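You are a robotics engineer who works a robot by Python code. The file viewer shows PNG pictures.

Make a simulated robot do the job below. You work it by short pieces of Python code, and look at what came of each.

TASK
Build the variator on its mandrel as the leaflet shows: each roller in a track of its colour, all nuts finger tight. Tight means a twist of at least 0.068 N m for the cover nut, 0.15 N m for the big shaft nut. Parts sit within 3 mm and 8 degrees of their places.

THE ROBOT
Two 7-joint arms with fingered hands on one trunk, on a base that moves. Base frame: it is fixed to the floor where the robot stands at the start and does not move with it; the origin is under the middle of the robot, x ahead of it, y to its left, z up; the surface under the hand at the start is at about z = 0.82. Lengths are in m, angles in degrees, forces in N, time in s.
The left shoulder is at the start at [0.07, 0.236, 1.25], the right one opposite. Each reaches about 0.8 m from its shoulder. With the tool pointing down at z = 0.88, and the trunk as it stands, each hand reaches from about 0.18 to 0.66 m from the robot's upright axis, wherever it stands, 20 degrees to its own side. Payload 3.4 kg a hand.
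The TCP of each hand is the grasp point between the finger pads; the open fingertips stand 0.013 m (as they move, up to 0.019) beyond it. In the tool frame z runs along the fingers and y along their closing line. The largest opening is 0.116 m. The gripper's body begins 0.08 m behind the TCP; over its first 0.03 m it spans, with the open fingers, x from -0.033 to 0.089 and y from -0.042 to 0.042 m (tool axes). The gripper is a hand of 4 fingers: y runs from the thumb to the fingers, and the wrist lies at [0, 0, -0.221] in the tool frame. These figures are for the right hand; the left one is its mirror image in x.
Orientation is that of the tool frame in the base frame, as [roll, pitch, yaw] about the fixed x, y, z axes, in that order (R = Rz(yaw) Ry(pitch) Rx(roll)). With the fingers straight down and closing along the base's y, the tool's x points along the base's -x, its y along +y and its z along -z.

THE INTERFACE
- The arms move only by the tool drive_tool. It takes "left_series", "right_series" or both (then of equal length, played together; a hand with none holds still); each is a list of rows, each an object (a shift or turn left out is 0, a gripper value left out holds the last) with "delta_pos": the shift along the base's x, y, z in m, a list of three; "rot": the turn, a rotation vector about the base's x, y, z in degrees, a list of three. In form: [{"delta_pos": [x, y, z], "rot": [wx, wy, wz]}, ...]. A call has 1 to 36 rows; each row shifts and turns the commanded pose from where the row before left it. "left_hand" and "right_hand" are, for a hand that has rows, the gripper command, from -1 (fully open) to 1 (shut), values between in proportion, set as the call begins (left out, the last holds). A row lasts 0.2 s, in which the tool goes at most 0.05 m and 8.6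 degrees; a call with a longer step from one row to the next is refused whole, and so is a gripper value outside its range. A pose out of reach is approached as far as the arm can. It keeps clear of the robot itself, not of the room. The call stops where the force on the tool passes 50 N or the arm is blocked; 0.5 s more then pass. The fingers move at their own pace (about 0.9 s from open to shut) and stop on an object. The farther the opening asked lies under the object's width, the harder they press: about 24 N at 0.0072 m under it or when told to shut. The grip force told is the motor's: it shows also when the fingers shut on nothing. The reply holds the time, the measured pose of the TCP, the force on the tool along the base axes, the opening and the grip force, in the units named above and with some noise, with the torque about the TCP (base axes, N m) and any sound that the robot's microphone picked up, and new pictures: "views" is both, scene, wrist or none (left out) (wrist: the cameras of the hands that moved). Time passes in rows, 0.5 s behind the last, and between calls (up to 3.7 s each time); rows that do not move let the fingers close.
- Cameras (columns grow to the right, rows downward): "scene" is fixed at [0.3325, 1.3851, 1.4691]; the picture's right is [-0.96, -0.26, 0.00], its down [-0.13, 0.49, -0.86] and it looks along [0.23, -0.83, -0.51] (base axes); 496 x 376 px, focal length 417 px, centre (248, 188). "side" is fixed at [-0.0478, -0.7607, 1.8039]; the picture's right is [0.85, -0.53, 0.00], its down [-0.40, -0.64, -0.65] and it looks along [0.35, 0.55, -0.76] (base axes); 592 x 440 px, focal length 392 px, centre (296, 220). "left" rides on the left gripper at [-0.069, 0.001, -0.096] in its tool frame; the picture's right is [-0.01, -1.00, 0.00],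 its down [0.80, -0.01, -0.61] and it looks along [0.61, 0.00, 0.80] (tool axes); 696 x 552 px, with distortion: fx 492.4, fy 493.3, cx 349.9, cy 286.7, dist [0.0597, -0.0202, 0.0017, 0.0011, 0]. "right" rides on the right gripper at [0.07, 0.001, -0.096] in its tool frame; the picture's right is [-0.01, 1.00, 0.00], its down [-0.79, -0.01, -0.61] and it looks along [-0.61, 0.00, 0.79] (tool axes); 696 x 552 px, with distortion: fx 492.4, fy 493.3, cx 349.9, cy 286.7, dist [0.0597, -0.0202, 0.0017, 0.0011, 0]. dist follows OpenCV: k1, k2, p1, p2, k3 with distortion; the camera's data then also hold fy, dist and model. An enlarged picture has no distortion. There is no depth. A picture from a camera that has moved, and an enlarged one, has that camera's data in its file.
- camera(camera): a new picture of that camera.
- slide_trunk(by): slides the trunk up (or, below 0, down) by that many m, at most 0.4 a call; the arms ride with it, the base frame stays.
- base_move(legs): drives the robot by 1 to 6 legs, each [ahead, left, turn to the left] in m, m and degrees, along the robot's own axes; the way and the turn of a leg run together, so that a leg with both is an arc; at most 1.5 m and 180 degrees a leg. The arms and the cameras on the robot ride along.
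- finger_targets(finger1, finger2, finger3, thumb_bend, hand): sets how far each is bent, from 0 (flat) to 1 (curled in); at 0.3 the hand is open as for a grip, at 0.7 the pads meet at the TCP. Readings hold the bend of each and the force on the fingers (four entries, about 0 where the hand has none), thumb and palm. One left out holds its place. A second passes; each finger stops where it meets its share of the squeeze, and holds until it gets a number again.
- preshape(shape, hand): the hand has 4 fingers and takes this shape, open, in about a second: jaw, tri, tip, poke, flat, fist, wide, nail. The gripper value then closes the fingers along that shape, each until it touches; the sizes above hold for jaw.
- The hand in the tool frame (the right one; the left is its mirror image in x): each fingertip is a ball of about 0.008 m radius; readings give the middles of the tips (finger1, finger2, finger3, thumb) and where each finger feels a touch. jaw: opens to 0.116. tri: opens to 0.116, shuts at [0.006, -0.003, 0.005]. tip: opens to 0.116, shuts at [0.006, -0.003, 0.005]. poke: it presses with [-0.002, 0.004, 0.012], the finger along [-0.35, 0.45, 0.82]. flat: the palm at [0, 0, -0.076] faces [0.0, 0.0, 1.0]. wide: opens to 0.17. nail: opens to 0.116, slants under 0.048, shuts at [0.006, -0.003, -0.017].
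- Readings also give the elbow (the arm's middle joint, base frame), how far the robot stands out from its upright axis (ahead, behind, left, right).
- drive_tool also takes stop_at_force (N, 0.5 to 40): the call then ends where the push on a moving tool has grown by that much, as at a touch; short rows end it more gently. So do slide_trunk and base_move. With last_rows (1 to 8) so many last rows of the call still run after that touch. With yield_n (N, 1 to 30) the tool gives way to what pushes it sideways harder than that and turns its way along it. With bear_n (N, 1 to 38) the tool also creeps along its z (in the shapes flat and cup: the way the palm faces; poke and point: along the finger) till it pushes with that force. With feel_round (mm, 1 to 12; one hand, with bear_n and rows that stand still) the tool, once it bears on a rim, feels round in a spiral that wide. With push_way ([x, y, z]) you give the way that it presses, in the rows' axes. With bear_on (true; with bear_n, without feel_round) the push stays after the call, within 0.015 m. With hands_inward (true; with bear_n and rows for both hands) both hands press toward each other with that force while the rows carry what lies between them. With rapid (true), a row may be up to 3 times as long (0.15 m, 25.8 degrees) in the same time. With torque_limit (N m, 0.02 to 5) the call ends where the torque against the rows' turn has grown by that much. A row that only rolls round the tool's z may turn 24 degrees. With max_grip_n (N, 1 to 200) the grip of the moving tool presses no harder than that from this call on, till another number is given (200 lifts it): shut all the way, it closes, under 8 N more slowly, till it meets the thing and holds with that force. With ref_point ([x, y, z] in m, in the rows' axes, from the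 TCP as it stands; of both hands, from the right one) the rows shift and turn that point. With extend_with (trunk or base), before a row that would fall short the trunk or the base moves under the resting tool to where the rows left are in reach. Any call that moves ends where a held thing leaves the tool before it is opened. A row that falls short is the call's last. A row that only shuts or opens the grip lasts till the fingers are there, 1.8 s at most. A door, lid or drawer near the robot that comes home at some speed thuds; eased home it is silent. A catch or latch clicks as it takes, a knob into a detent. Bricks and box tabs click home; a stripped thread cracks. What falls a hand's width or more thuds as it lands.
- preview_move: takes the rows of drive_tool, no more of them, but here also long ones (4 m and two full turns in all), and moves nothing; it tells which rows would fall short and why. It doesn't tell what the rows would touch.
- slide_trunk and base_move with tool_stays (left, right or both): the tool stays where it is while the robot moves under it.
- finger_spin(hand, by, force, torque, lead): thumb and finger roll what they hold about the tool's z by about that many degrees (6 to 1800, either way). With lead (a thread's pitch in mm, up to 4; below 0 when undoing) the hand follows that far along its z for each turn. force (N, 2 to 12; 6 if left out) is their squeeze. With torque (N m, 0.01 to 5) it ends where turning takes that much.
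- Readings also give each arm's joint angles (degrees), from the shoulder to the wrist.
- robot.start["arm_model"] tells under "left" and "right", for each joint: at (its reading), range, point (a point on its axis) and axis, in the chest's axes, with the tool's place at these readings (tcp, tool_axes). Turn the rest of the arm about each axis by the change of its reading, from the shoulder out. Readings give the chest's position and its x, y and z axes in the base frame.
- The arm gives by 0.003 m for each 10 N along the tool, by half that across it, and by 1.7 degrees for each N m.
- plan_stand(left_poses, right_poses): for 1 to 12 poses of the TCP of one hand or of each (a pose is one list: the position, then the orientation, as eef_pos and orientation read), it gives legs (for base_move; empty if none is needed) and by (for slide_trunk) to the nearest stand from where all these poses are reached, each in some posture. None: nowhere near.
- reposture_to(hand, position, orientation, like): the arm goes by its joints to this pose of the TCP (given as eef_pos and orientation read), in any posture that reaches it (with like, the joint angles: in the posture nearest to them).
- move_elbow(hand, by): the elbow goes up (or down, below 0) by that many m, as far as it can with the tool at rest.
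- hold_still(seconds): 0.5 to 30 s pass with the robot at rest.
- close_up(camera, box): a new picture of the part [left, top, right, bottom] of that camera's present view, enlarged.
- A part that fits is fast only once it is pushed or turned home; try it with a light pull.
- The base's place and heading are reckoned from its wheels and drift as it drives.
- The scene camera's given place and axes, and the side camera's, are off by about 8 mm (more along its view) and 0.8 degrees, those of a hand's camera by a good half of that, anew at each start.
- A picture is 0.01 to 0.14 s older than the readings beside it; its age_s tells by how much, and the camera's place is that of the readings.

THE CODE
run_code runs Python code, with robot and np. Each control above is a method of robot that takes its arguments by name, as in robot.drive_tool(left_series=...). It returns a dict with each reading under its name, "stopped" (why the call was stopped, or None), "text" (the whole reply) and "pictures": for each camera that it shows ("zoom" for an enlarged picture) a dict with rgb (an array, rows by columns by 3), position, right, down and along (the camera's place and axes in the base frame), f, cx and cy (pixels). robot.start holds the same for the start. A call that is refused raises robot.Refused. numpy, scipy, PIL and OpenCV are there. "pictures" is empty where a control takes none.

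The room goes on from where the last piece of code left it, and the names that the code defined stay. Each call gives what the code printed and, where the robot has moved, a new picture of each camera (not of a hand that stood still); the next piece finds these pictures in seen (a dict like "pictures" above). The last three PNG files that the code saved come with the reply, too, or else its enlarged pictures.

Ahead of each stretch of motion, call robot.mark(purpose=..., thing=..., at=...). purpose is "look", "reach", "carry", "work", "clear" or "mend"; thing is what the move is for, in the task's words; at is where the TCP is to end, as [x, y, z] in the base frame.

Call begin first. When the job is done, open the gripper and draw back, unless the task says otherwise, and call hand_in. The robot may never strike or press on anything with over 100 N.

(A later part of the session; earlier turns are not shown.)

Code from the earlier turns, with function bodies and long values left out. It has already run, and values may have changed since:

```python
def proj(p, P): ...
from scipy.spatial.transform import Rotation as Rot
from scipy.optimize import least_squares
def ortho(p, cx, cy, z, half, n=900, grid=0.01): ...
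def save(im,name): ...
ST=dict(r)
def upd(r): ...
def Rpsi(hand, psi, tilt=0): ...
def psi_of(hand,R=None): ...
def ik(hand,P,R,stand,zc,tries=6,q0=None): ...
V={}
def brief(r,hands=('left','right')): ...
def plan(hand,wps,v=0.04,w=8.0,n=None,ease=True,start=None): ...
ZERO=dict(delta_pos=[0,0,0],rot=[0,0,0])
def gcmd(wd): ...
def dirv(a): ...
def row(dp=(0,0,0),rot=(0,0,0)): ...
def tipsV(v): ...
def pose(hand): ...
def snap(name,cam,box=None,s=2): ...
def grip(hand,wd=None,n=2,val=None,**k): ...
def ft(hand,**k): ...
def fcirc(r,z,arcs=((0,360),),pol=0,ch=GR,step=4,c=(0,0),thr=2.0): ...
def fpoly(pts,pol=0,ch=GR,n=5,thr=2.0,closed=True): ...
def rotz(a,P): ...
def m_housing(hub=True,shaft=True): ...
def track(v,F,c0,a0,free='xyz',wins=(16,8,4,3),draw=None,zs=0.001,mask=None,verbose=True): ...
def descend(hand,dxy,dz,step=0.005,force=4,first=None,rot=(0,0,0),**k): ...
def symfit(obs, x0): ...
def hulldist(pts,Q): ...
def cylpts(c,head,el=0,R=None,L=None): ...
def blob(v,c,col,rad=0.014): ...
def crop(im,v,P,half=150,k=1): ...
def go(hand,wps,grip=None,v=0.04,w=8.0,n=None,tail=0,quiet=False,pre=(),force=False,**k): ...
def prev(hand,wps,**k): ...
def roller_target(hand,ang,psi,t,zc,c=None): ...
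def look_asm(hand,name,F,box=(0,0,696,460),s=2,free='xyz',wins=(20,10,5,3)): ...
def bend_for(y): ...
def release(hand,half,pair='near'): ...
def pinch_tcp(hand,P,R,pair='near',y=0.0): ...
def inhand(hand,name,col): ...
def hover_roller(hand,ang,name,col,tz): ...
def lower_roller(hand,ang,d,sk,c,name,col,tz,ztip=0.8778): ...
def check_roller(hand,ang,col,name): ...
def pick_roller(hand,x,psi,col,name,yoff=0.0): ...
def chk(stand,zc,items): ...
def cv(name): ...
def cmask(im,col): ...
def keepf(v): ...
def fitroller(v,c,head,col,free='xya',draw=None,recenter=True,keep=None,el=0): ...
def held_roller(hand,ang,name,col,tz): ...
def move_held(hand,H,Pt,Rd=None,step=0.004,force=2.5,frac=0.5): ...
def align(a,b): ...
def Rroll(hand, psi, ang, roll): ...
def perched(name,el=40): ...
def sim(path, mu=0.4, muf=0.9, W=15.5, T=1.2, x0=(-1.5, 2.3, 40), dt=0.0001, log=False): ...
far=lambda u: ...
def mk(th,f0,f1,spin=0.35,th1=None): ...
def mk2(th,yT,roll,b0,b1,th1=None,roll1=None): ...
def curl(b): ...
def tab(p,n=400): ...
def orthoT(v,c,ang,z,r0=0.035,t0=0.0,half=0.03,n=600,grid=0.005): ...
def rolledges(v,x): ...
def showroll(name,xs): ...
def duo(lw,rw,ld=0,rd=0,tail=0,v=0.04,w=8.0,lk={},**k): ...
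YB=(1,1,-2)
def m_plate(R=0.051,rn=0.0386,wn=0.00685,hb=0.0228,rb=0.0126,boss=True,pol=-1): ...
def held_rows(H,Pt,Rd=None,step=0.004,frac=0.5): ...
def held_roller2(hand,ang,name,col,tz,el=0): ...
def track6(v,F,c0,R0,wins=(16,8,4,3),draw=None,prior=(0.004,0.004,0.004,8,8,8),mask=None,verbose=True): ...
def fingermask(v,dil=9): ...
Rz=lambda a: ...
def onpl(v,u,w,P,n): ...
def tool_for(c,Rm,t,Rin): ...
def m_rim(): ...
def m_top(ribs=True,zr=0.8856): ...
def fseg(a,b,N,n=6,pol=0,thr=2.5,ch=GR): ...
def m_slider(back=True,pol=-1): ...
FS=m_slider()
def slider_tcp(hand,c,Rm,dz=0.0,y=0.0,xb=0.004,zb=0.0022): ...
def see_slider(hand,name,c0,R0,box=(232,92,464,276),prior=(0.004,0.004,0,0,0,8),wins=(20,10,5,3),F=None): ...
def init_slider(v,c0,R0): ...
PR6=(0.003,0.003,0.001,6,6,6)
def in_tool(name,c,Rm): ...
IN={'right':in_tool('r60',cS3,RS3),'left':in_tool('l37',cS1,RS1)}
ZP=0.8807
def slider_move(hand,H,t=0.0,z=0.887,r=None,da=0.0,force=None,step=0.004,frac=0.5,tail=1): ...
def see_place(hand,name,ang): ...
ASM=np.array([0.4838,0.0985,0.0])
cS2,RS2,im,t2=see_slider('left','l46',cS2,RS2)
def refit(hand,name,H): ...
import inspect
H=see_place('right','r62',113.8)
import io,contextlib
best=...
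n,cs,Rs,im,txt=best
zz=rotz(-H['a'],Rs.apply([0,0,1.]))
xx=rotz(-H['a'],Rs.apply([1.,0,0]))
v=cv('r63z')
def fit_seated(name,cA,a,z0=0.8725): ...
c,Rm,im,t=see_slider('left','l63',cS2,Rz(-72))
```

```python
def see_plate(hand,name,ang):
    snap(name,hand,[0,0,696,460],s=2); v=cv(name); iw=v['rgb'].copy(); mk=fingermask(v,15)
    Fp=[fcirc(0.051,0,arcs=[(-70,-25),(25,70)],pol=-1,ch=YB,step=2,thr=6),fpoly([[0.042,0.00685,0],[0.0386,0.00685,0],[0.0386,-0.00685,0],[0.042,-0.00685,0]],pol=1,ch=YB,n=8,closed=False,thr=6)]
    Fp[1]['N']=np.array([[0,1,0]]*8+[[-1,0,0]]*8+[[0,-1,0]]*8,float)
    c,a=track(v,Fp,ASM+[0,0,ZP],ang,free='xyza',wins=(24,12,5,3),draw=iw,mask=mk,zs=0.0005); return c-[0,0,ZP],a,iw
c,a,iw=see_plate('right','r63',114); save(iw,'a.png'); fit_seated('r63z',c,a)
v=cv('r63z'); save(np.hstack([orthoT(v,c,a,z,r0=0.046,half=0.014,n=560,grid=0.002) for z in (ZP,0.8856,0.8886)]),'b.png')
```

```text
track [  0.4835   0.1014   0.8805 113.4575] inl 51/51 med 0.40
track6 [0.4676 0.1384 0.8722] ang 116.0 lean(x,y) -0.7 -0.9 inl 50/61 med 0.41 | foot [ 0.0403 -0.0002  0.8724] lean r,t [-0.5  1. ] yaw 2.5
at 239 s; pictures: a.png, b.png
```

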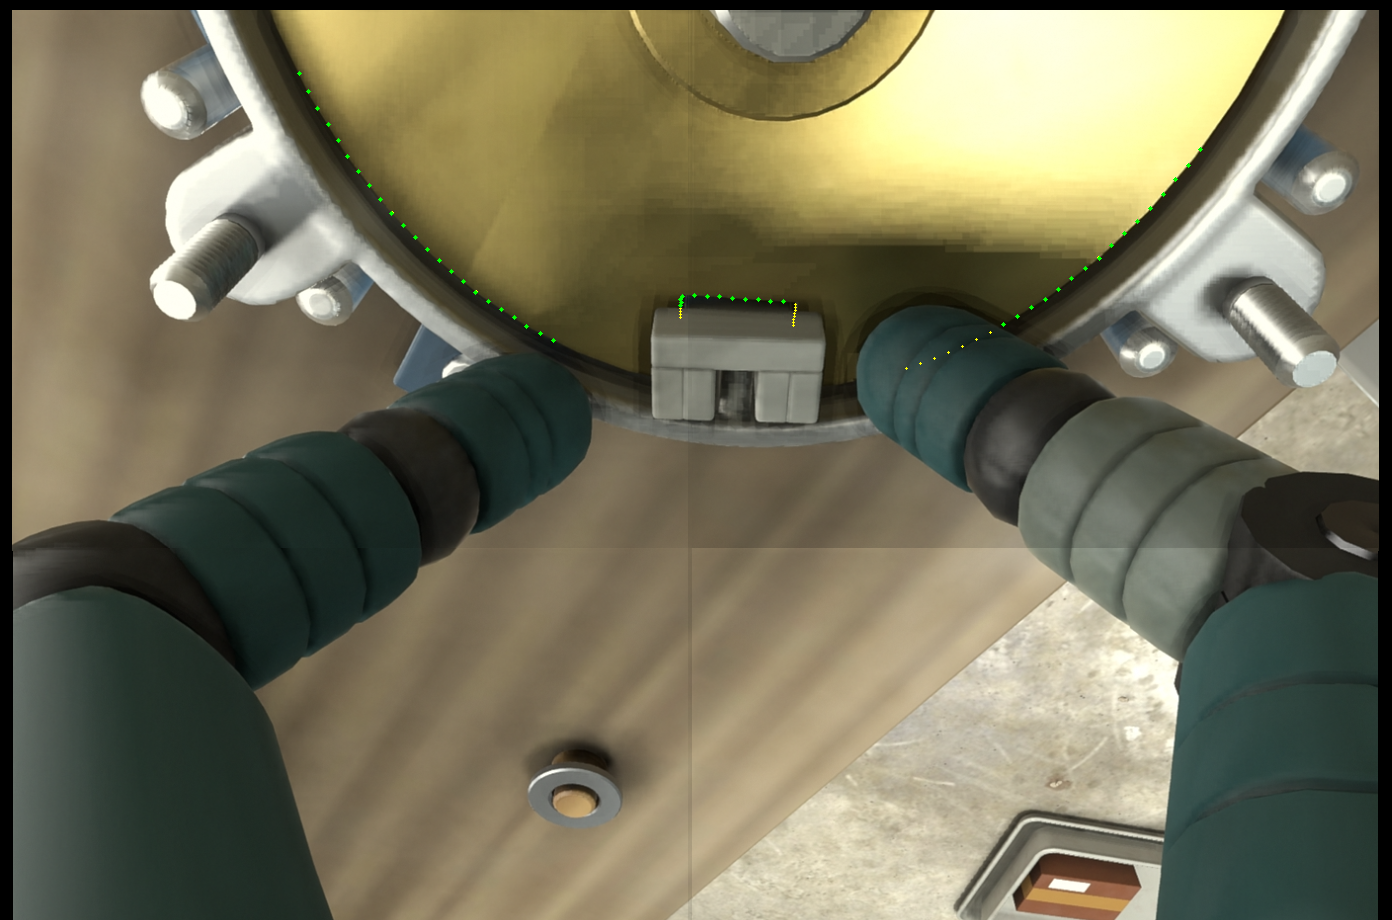

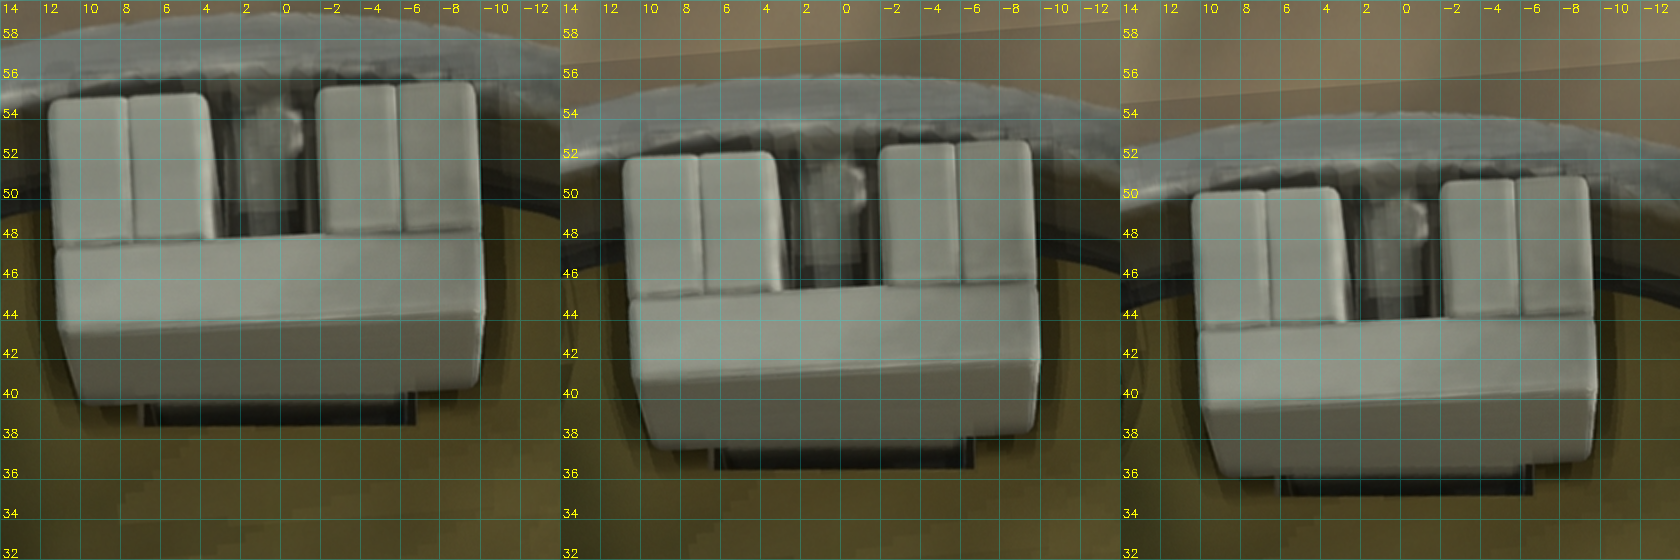

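```python
v=cv('r38'); print(v['position'],v['rgb'].shape)
save(v['rgb'],'a.png'); save(ortho(v,0.696,0.02,0.827,0.09,n=1000,grid=0.01),'b.png')
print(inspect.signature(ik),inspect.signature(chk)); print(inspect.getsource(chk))
```

```text
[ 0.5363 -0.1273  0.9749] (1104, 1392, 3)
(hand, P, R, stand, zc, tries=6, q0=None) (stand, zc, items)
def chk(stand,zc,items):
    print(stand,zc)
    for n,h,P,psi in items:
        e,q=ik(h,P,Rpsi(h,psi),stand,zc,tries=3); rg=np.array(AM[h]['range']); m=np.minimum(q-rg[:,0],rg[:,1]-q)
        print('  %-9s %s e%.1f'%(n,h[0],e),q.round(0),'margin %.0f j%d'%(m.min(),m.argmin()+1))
at 239 s; pictures: a.png, b.png
```

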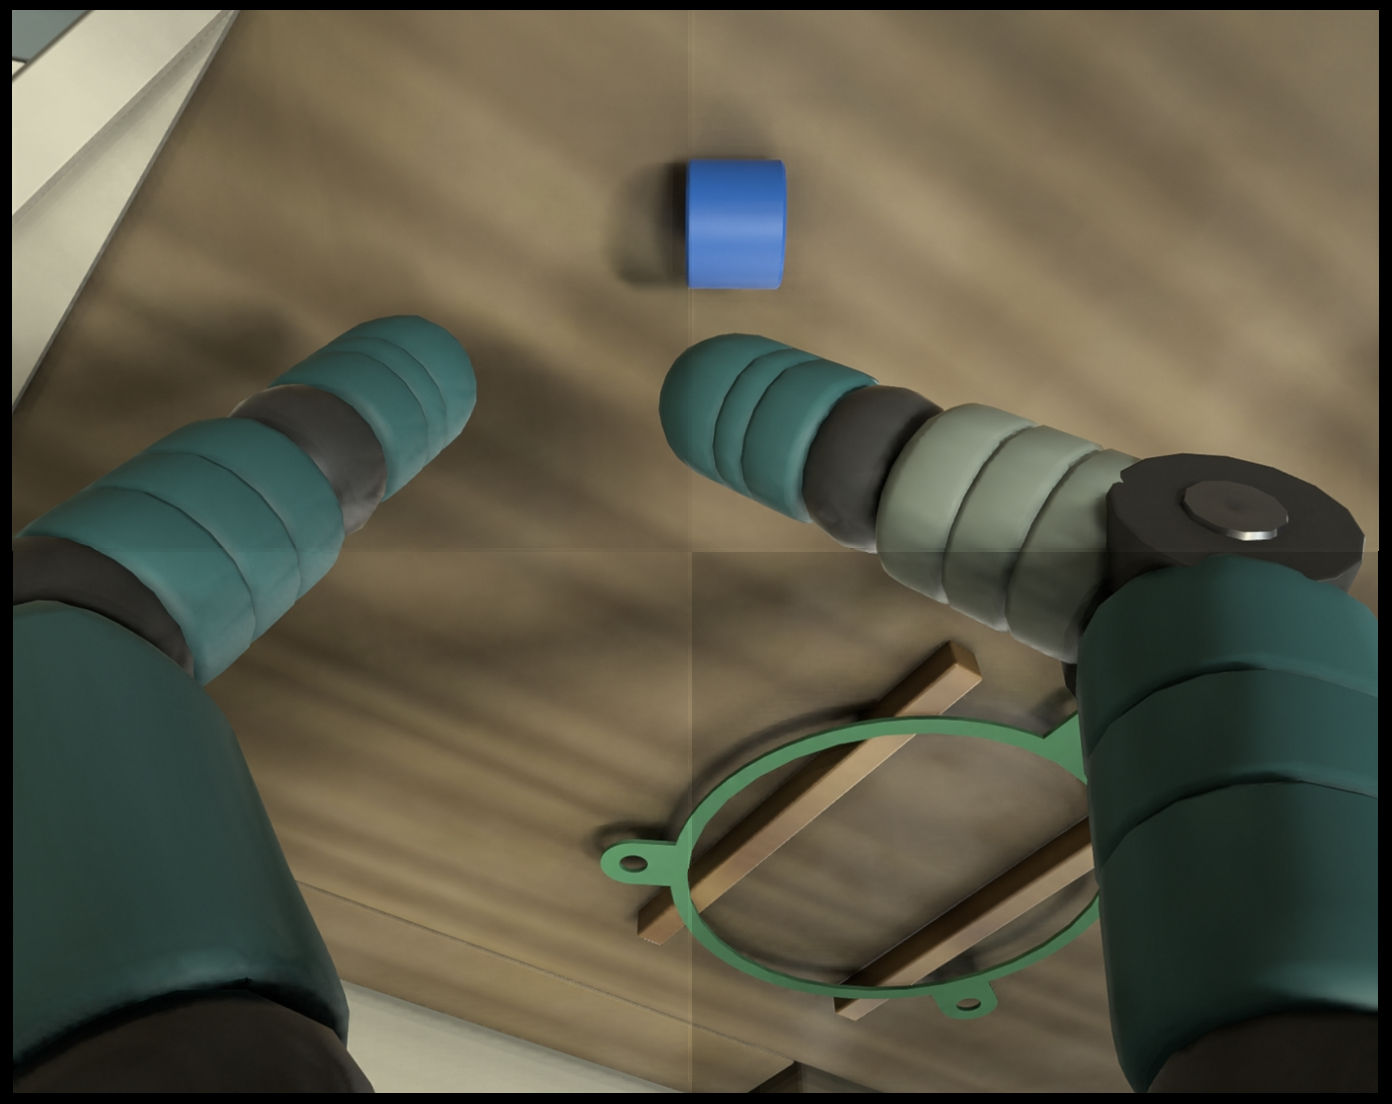

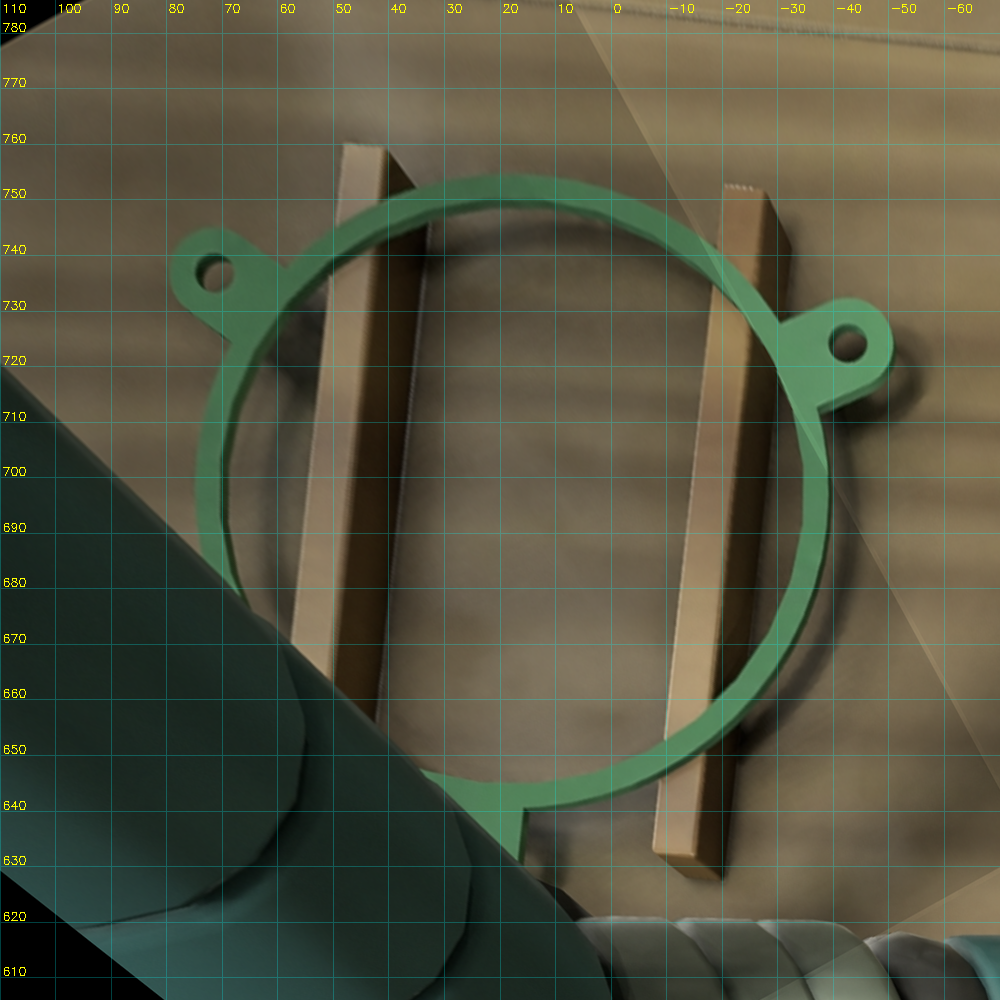

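```python
S2=(0.086,0.053,-10.4)
chk(S2,1.25,[('gasket','right',[0.697,0.018,0.835],84.5),('gasket','left',[0.697,0.018,0.835],264.5),('gasket','left',[0.697,0.018,0.835],84.5),('asm','right',[0.484,0.099,0.893],84.5),('bignut','right',[0.327,-0.528,0.84],90),('bignut','right',[0.327,-0.528,0.84],180),('bignut','right',[0.327,-0.528,0.84],270)])
rows=plan('right',[([0.458,0.155,0.96],None),([0.697,0.018,0.93],Rpsi('right',84.5)),([0.697,0.018,0.835],None)])
print(robot.preview_move(right_series=rows)['text'][:600])
v=cv('bignut2'); print(v['position']); save(v['rgb'],'a.png'); v=cv('r47'); print(v['position']); save(v['rgb'],'b.png'); save(V['bignutz']['rgb'],'c.png')
```

```text
(0.086, 0.053, -10.4) 1.25
  gasket    r e50.1 [  68.  -20.  -90.   16. -104.   63.   33.] margin 3 j2
  gasket    l e8.5 [ 70. -10. -97.  11. -91.  69.  27.] margin 9 j4
  gasket    l e8.5 [  70.  -10.  -95.   11.  -93.   69. -153.] margin 9 j4
  asm       r e0.0 [  75.   -7.  -99.   75. -103.   79.   80.] margin 16 j2
  bignut    r e0.0 [ 13.  91. -48.  93. -91.  55.  -8.] margin 51 j4
  bignut    r e0.0 [-37.  83.   8.  93. -98.  62. -98.] margin 29 j1
  bignut    r e0.0 [ 75.  -4. 110.  93. 107.  70.  76.] margin 19 j2
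right hand would fall short: row 9, 10, 11, 12, 13, 14 (row 9: joint 2 at its end (1 is at the shoulder); short by 0.037 m and 4.0 degrees; no clear posture reaches the last pose from here; it does with the base 0.1 m ahead and 0.0 to the left and the trunk moved by -0.15; with extend_with the robot looks for a place from which the rows are in reach)
right fingertips at the last pose, as now bent (base frame): [[0.673, -0.002, 0.828], [0.607, 0.042, 0.845], [0.79, 0.025, 0.844], [0.718, -0.002, 0.831]]
[ 0.3661 -0.5928  0.9765]
[ 0.3661 -0.5928  0.9765]
at 239 s; pictures: scene, side, a.png, b.png, c.png
```

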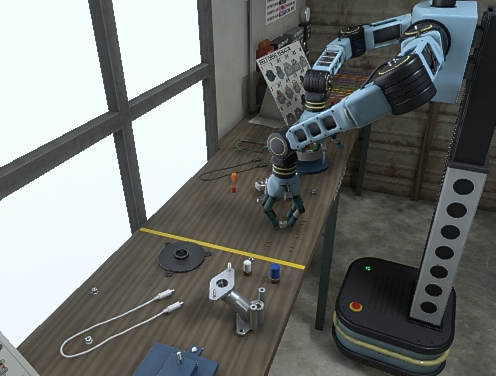

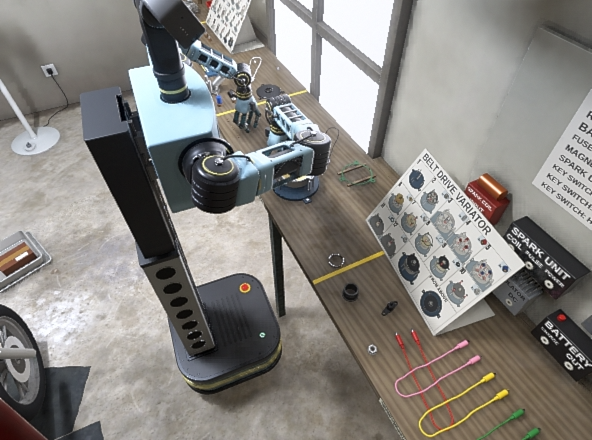

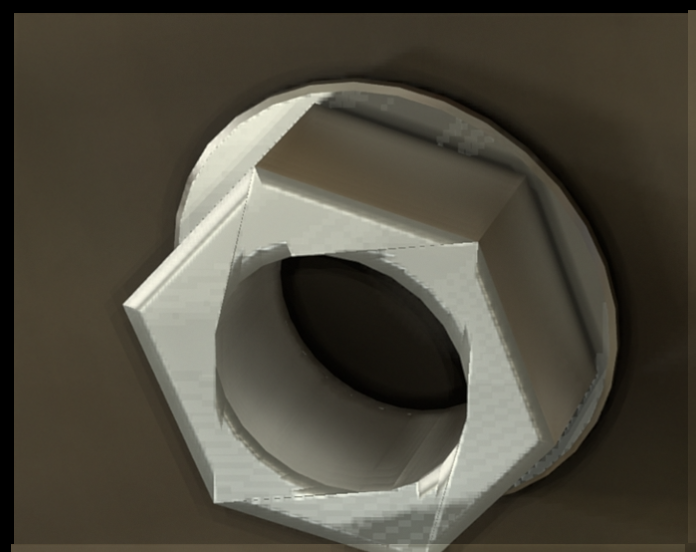

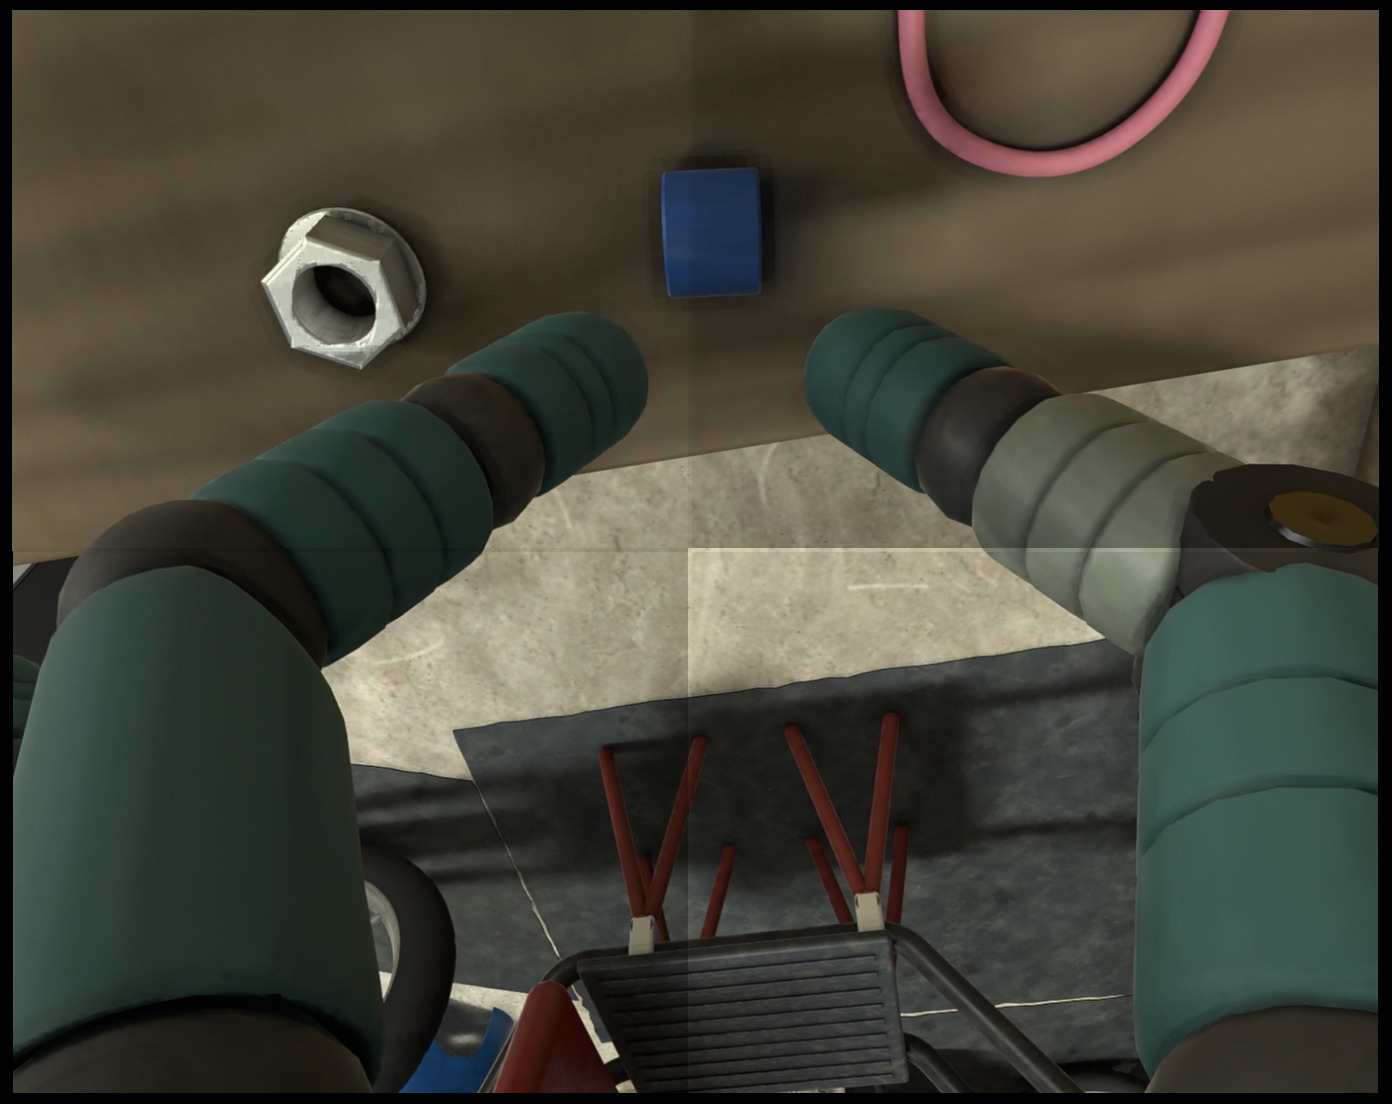

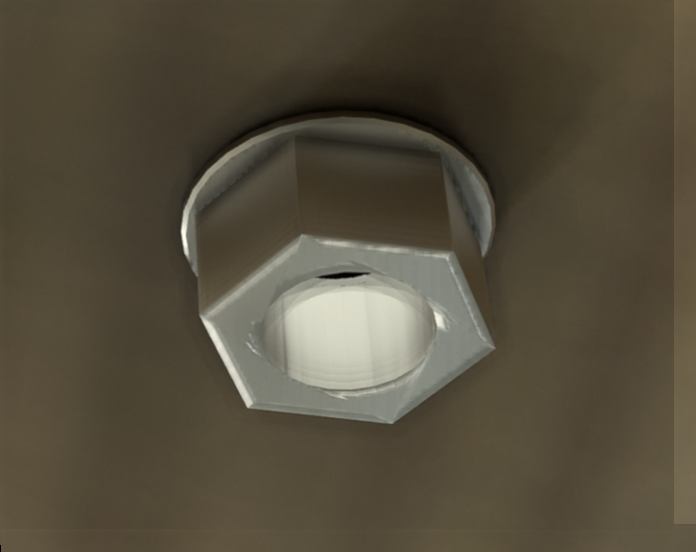

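```python
robot.mark(purpose='reach',thing='white slider 2',at=[0.491,0.4725,0.838])
r=upd(robot.drive_tool(left_series=[row((0,0,0.0007)),ZERO],left_hand=gcmd(0.012),max_grip_n=5)); brief(r,('left',)); print(r['left_fingertips'],r['left_finger forces'],r['left_bend'])
c,Rm,im,t=see_slider('left','l64',cS2,Rz(-72),prior=PR6); save(im,'b.png'); IN['left']=in_tool('l64',c,Rm)
```

```text
left [0.4911, 0.4723, 0.8376] [-180.0, -0.1, -72.2] psi -72.2 F [-0.1, -0.4, -0.3] M [0.01, 0.03, 0.01] w 0.0155 gf 4.9 q [70.3, 94.1, -105.7, 105.0, -99.1, 55.6, 41.6]
  > left_touch: [[-0.0193, 0.0101, 0.0041], -, -, [-0.0177, -0.0098, 0.0034]]
  > right_touch: [[0.0143, 0.028, 0.0108], -, -, [0.0174, -0.0252, 0.0117]]
  > left joints allow a turn about the tool's z of: [210.0, -130.0]
[[-0.0193, 0.0163, 0.0042], [0.0189, 0.0075, 0.0017], [0.0192, -0.0083, 0.0025], [-0.0172, -0.0154, 0.0036]] [4.4, 0.0, 0.0, 0.1, 4.3, 0.0] [0.64, 0.71, 0.71, 0.64]
track6 [0.4852 0.4931 0.8215] ang -72.0 lean(x,y) -0.7 0.2 inl 46/53 med 0.38
pinch point in tool [-18.7   0.4   3. ] tips mid [-18.3   0.4   3.9] skew 0.3
at 240 s; pictures: scene, left, side, b.png
```

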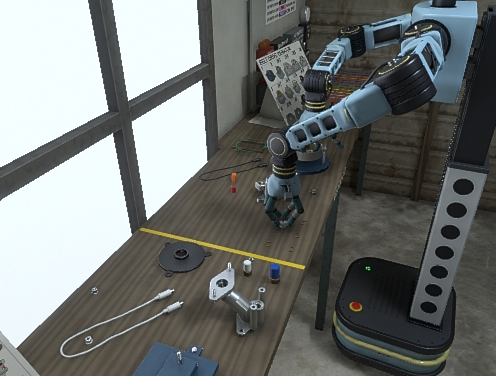

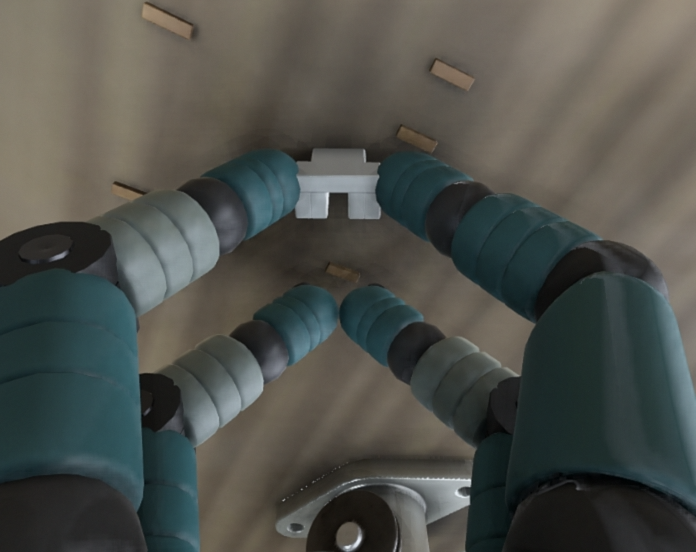

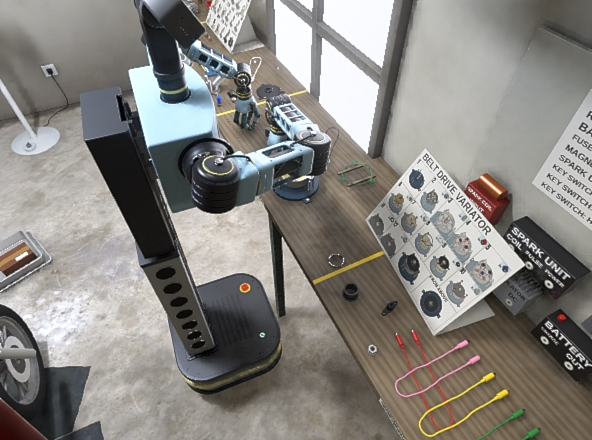

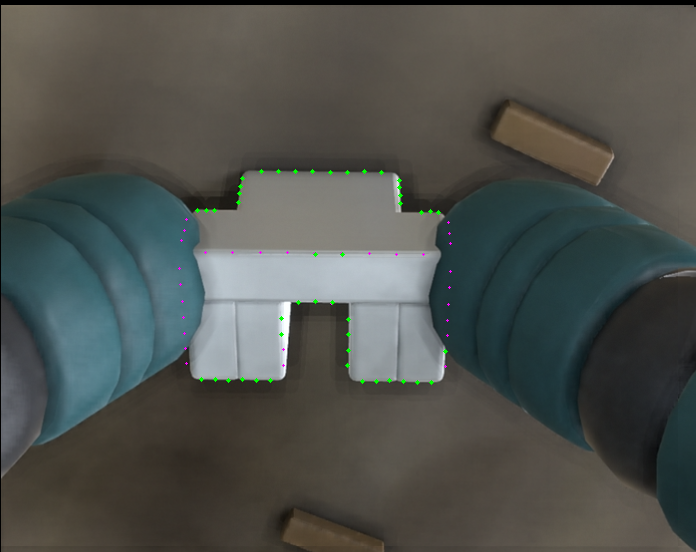

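```python
v1=cv('bignut2'); v2=cv('bignutz'); print(v1['position'],v2['position'],V['bignut2']['stand'],V['bignutz']['stand'])
# hex top corners, flange outline
c1=np.array([[255,167],[479,242],[540,437],[215,502],[124,305]],float); k1=[0,1,2,4,5]
def hexpts(x,ks,z): return np.array([[x[0]+x[2]*np.cos(np.radians(x[3]+60*k*sg)),x[1]+x[2]*np.sin(np.radians(x[3]+60*k*sg)),z] for k in ks])
for sg in (1,-1):
    def res(x): return np.r_[(proj(v1,hexpts(x,k1,0.8205+x[4]))-c1).ravel(),(proj(v1,hexpts(x,[0,1,2],0.8205+x[5]))-np.array([[316,103],[525,176],[598,365]])).ravel(),(x[5]-0.002)*1e5]
    best=min((least_squares(res,[0.327,-0.528,0.0105,a0,0.013,0.002],x_scale=[1e-3,1e-3,1e-3,1,1e-3,1e-3]) for a0 in range(0,360,60)),key=lambda s:s.cost); print(sg,best.x.round(4),best.cost)
save(np.hstack([ortho(v1,0.327,-0.528,z,0.02,n=500,grid=0.005) for z in (0.8215,0.834)]+[ortho(v2,0.327,-0.528,z,0.02,n=500,grid=0.005) for z in (0.8215,0.834)]),'a.png')
```

```text
[ 0.3661 -0.5928  0.9765] [ 0.3512 -0.6865  0.9737] 2 2
1 [  0.3304  -0.5279   0.0035 449.067    0.0244   0.002 ] 124116.81016340108
-1 [  0.325   -0.5206   0.0107 352.9954   0.012    0.002 ] 97.09620849959289
at 240 s; pictures: a.png
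```

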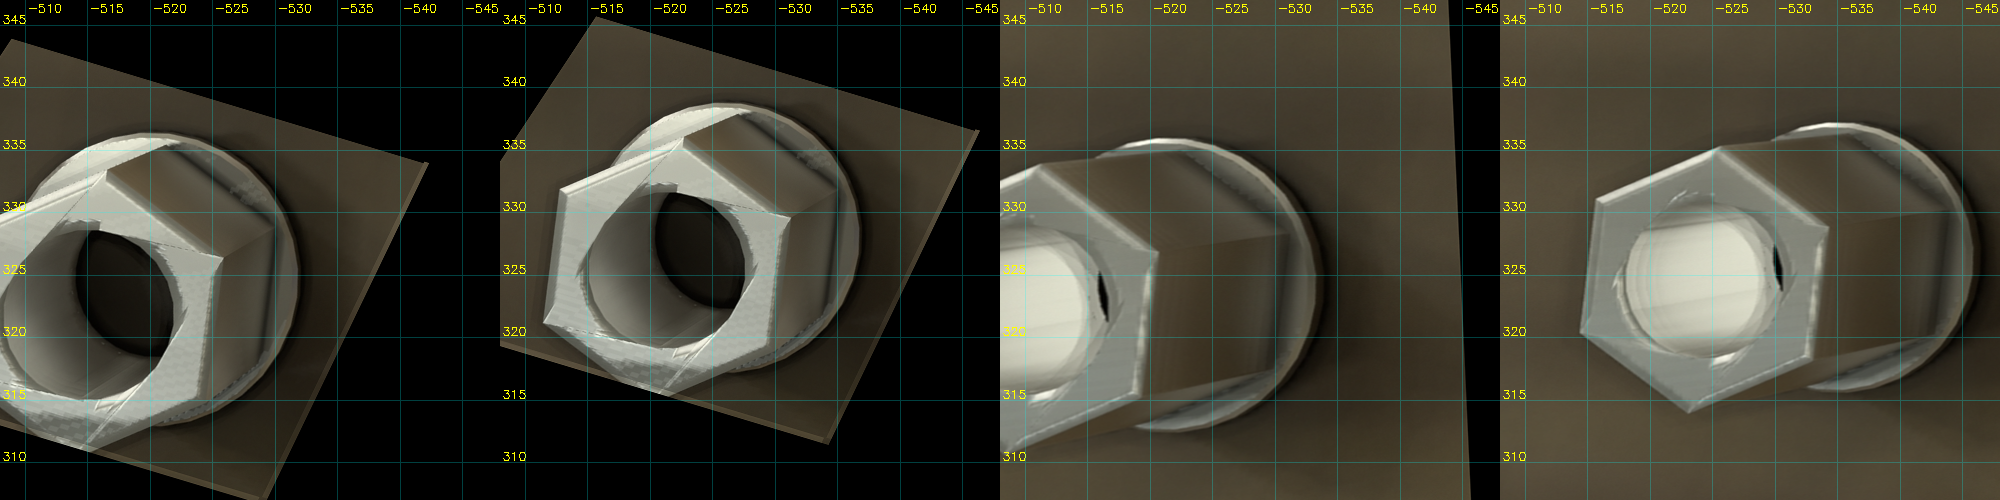

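```python
BN=np.array([0.325,-0.5208,0.8205]); ang=-5.6
Pl,Rl=tool_for(ASM+0.0392*dirv(ang)+[0,0,0.8900],Rz(ang),*IN['left']); print(Pl,psi_of('left',Rl))
Rr=Rpsi('right',113); Pr=pinch_tcp('right',BN+[0,0,0.045],Rr); print(Pr)
pl,_=pose('left'); pr,_=pose('right')
robot.mark(purpose='carry',thing='white slider 2',at=[float(x) for x in Pl])
lw=[(pl+[0,0,0.02],None),(pl+[0,-0.003,0.095],None),([0.515,0.33,0.965],Rpsi('left',315)),(Pl+[0,0.01,0.052],Rl),(Pl+[0,0,0.02],Rl),(Pl,Rl)]
rw=[(pr+[0,0,0.015],None),(pr+[0,0,0.055],None),([0.43,0.03,0.975],Rpsi('right',116)),(Pr+[0.005,0.03,0.06],Rr),(Pr,Rr)]
r=duo(lw,rw,ld=3,tail=1)
H=see_place('left','l65',ang); refit('left','l65z',H)
```

```text
[0.5455 0.0928 0.9065] -5.953112766389665
[ 0.3176 -0.5033  0.8705]
STOPPED: stopped in row 3 (right hand): the held thing left the tool; the commanded pose is now the measured one
left [0.4915, 0.4725, 0.8372] [-180.0, -0.1, -72.2] psi -72.2 F [-0.2, -0.5, 0.3] M [0.03, -0.01, -0.01] w 0.0154 gf 4.6 q [70.3, 94.1, -105.6, 105.0, -99.1, 55.6, 41.6]
right [0.4563, 0.1541, 0.9154] [-179.1, 2.1, -62.3] psi 117.7 F [-1.0, 0.0, -0.4] M [-0.02, -0.02, -0.02] w 0.0285 gf 0.1 q [77.8, -13.2, -98.7, 75.9, -99.8, 79.1, 52.8]
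  > left_touch: [[-0.0187, 0.0097, 0.0043], -, -, [-0.0177, -0.0097, 0.0036]]
  > left joints allow a turn about the tool's z of: [210.0, -130.0]
  > right joints allow a turn about the tool's z of: [120.0, -220.0]
  > stopped in row 3 (right hand): the held thing left the tool; the commanded pose is now the measured one
Traceback (most recent call last):
  File "code149", line 6, in see_place
    c,a=track(v,Fp,ASM+[0,0,ZP],ang,free='xyza',wins=(24,12,5,3),draw=iw,mask=mk,zs=0.0005); c=c-[0,0,ZP]
        ~~~~~^^^^^^^^^^^^^^^^^^^^^^^^^^^^^^^^^^^^^^^^^^^^^^^^^^^^^^^^^^^^^^^^^^^^^^^^^^^^^^
  File "code39", line 46, in track
    sol=least_squares(res,x[idx],x_scale=np.array([1e-3,1e-3,1e-3,1])[idx]); x[idx]=sol.x
  File "code39", line 44, in res
    e=((proj(v,rotz(y[3],Ps)+y[:3])-Q)*Ns).sum(1); sc=max(0.7,win/6)
               ~~~~^^^^^^^^^
  File "code39", line 15, in rotz
    def rotz(a,P): return Rot.from_euler('z',a,degrees=True).apply(P)
                          ~~~~~~~~~~~~~~~~~~~~~~~~~~~~~~~~~~~~~~~~^^^
ValueError: Expected input of shape (3,) or (P, 3), got (0,).
at 241 s; pictures: scene, right, side, 1713_zoom.png, 1714_zoom.png, 1715_zoom.png
```

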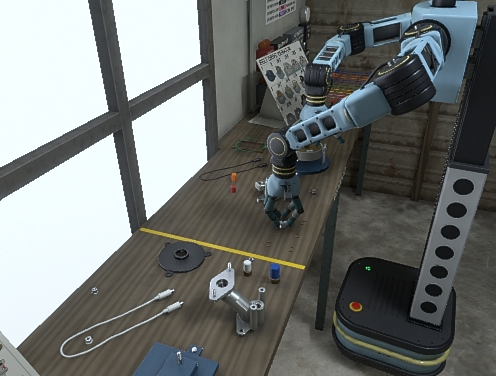

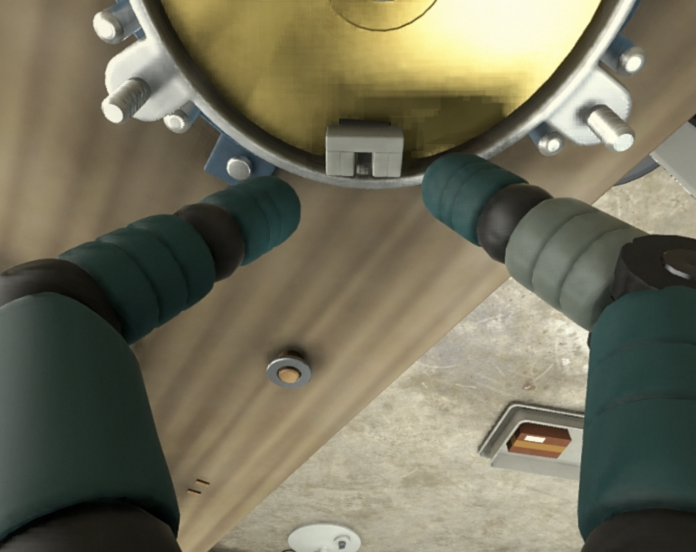

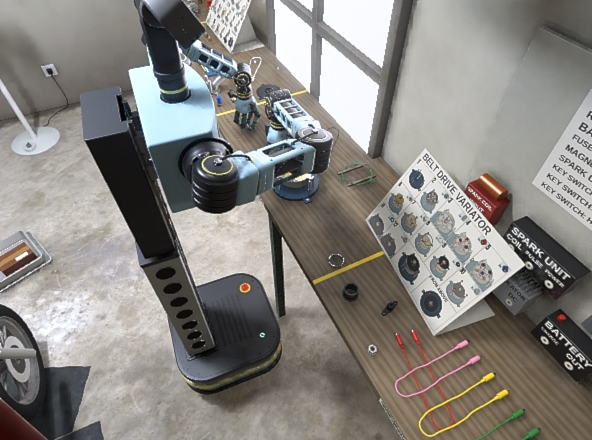

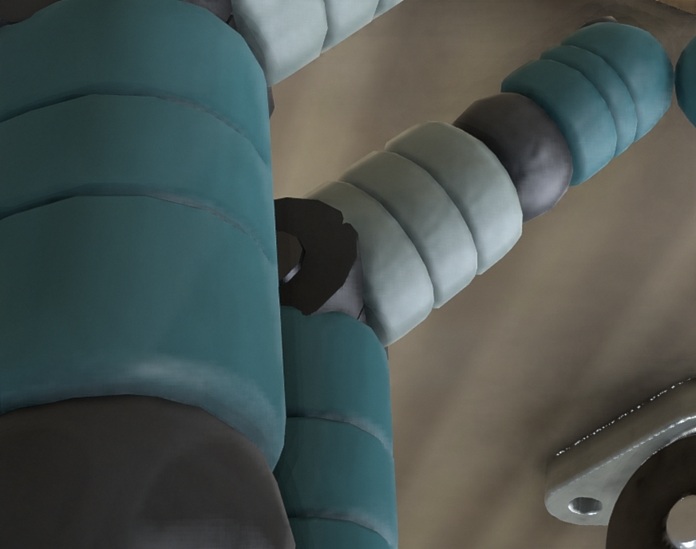

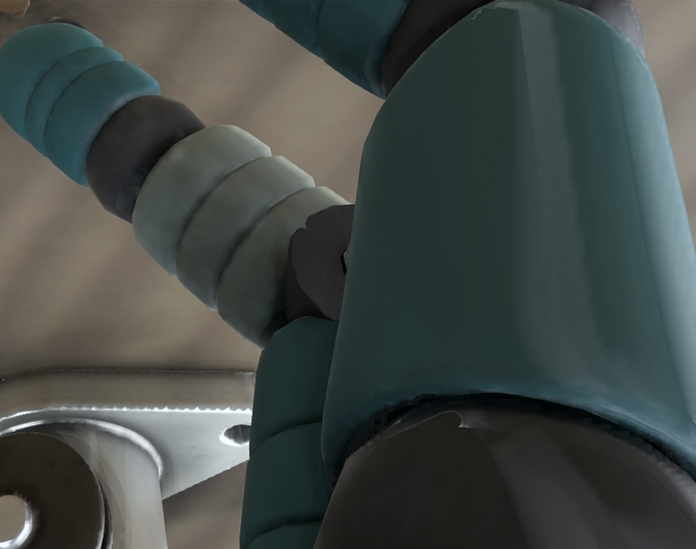

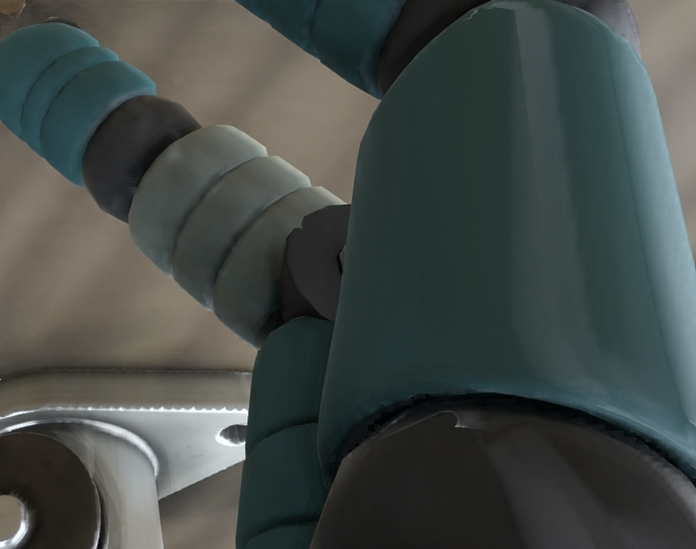

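```python
pl,_=pose('left'); pr,_=pose('right')
robot.mark(purpose='carry',thing='white slider 2',at=[float(x) for x in Pl])
lw=[(pl+[0,0,0.02],None),(pl+[0,-0.003,0.095],None),([0.515,0.33,0.965],Rpsi('left',315)),(Pl+[0,0.01,0.052],Rl),(Pl+[0,0,0.02],Rl),(Pl,Rl)]
rw=[(pr+[0,0,0.04],None),([0.43,0.03,0.975],Rpsi('right',116)),(Pr+[0.005,0.03,0.06],Rr),(Pr,Rr)]
r=duo(lw,rw,ld=1,tail=1)
if not r['stopped']: H=see_place('left','l65',ang); refit('left','l65z',H)
```

```text
left [0.5438, 0.0911, 0.9059] [179.7, 0.7, -6.0] psi -6.0 F [0.2, 0.2, 0.0] M [0.04, 0.03, -0.01] w 0.0154 gf 4.7 q [74.9, 37.8, -92.6, 101.6, -103.5, 80.9, 159.4]
right [0.3194, -0.5058, 0.8701] [-179.6, 0.0, -66.9] psi 113.1 F [-0.3, 0.3, 0.1] M [-0.02, 0.01, -0.01] w 0.0285 gf 0.1 q [75.4, 97.6, -104.4, 103.3, -95.0, 61.0, -26.8]
  > left_touch: [[-0.0187, 0.0097, 0.004], -, -, [-0.0179, -0.0097, 0.0045]]
  > left joints allow a turn about the tool's z of: [330.0, -10.0]
  > right joints allow a turn about the tool's z of: [190.0, -140.0]
track [ 0.4836  0.0988  0.8806 -6.3551] inl 64/64 med 0.44
track6 [0.5222 0.0935 0.8901] ang -6.3 lean(x,y) 0.4 0.6 inl 39/52 med 0.31
slider foot in notch frame [ 0.0389 -0.0009  0.8902] tips [[0.0425, -0.0169, 0.9026], [0.0444, 0.0148, 0.9031]]
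track6 [0.5221 0.0936 0.8904] ang -6.0 lean(x,y) -0.3 0.6 inl 46/52 med 0.53 | foot [ 0.0388 -0.0009  0.8906] lean r,t [-0.4  0.6] yaw 0.4
at 247 s; pictures: scene, right, left, side, a.png, b.png, c.png
```

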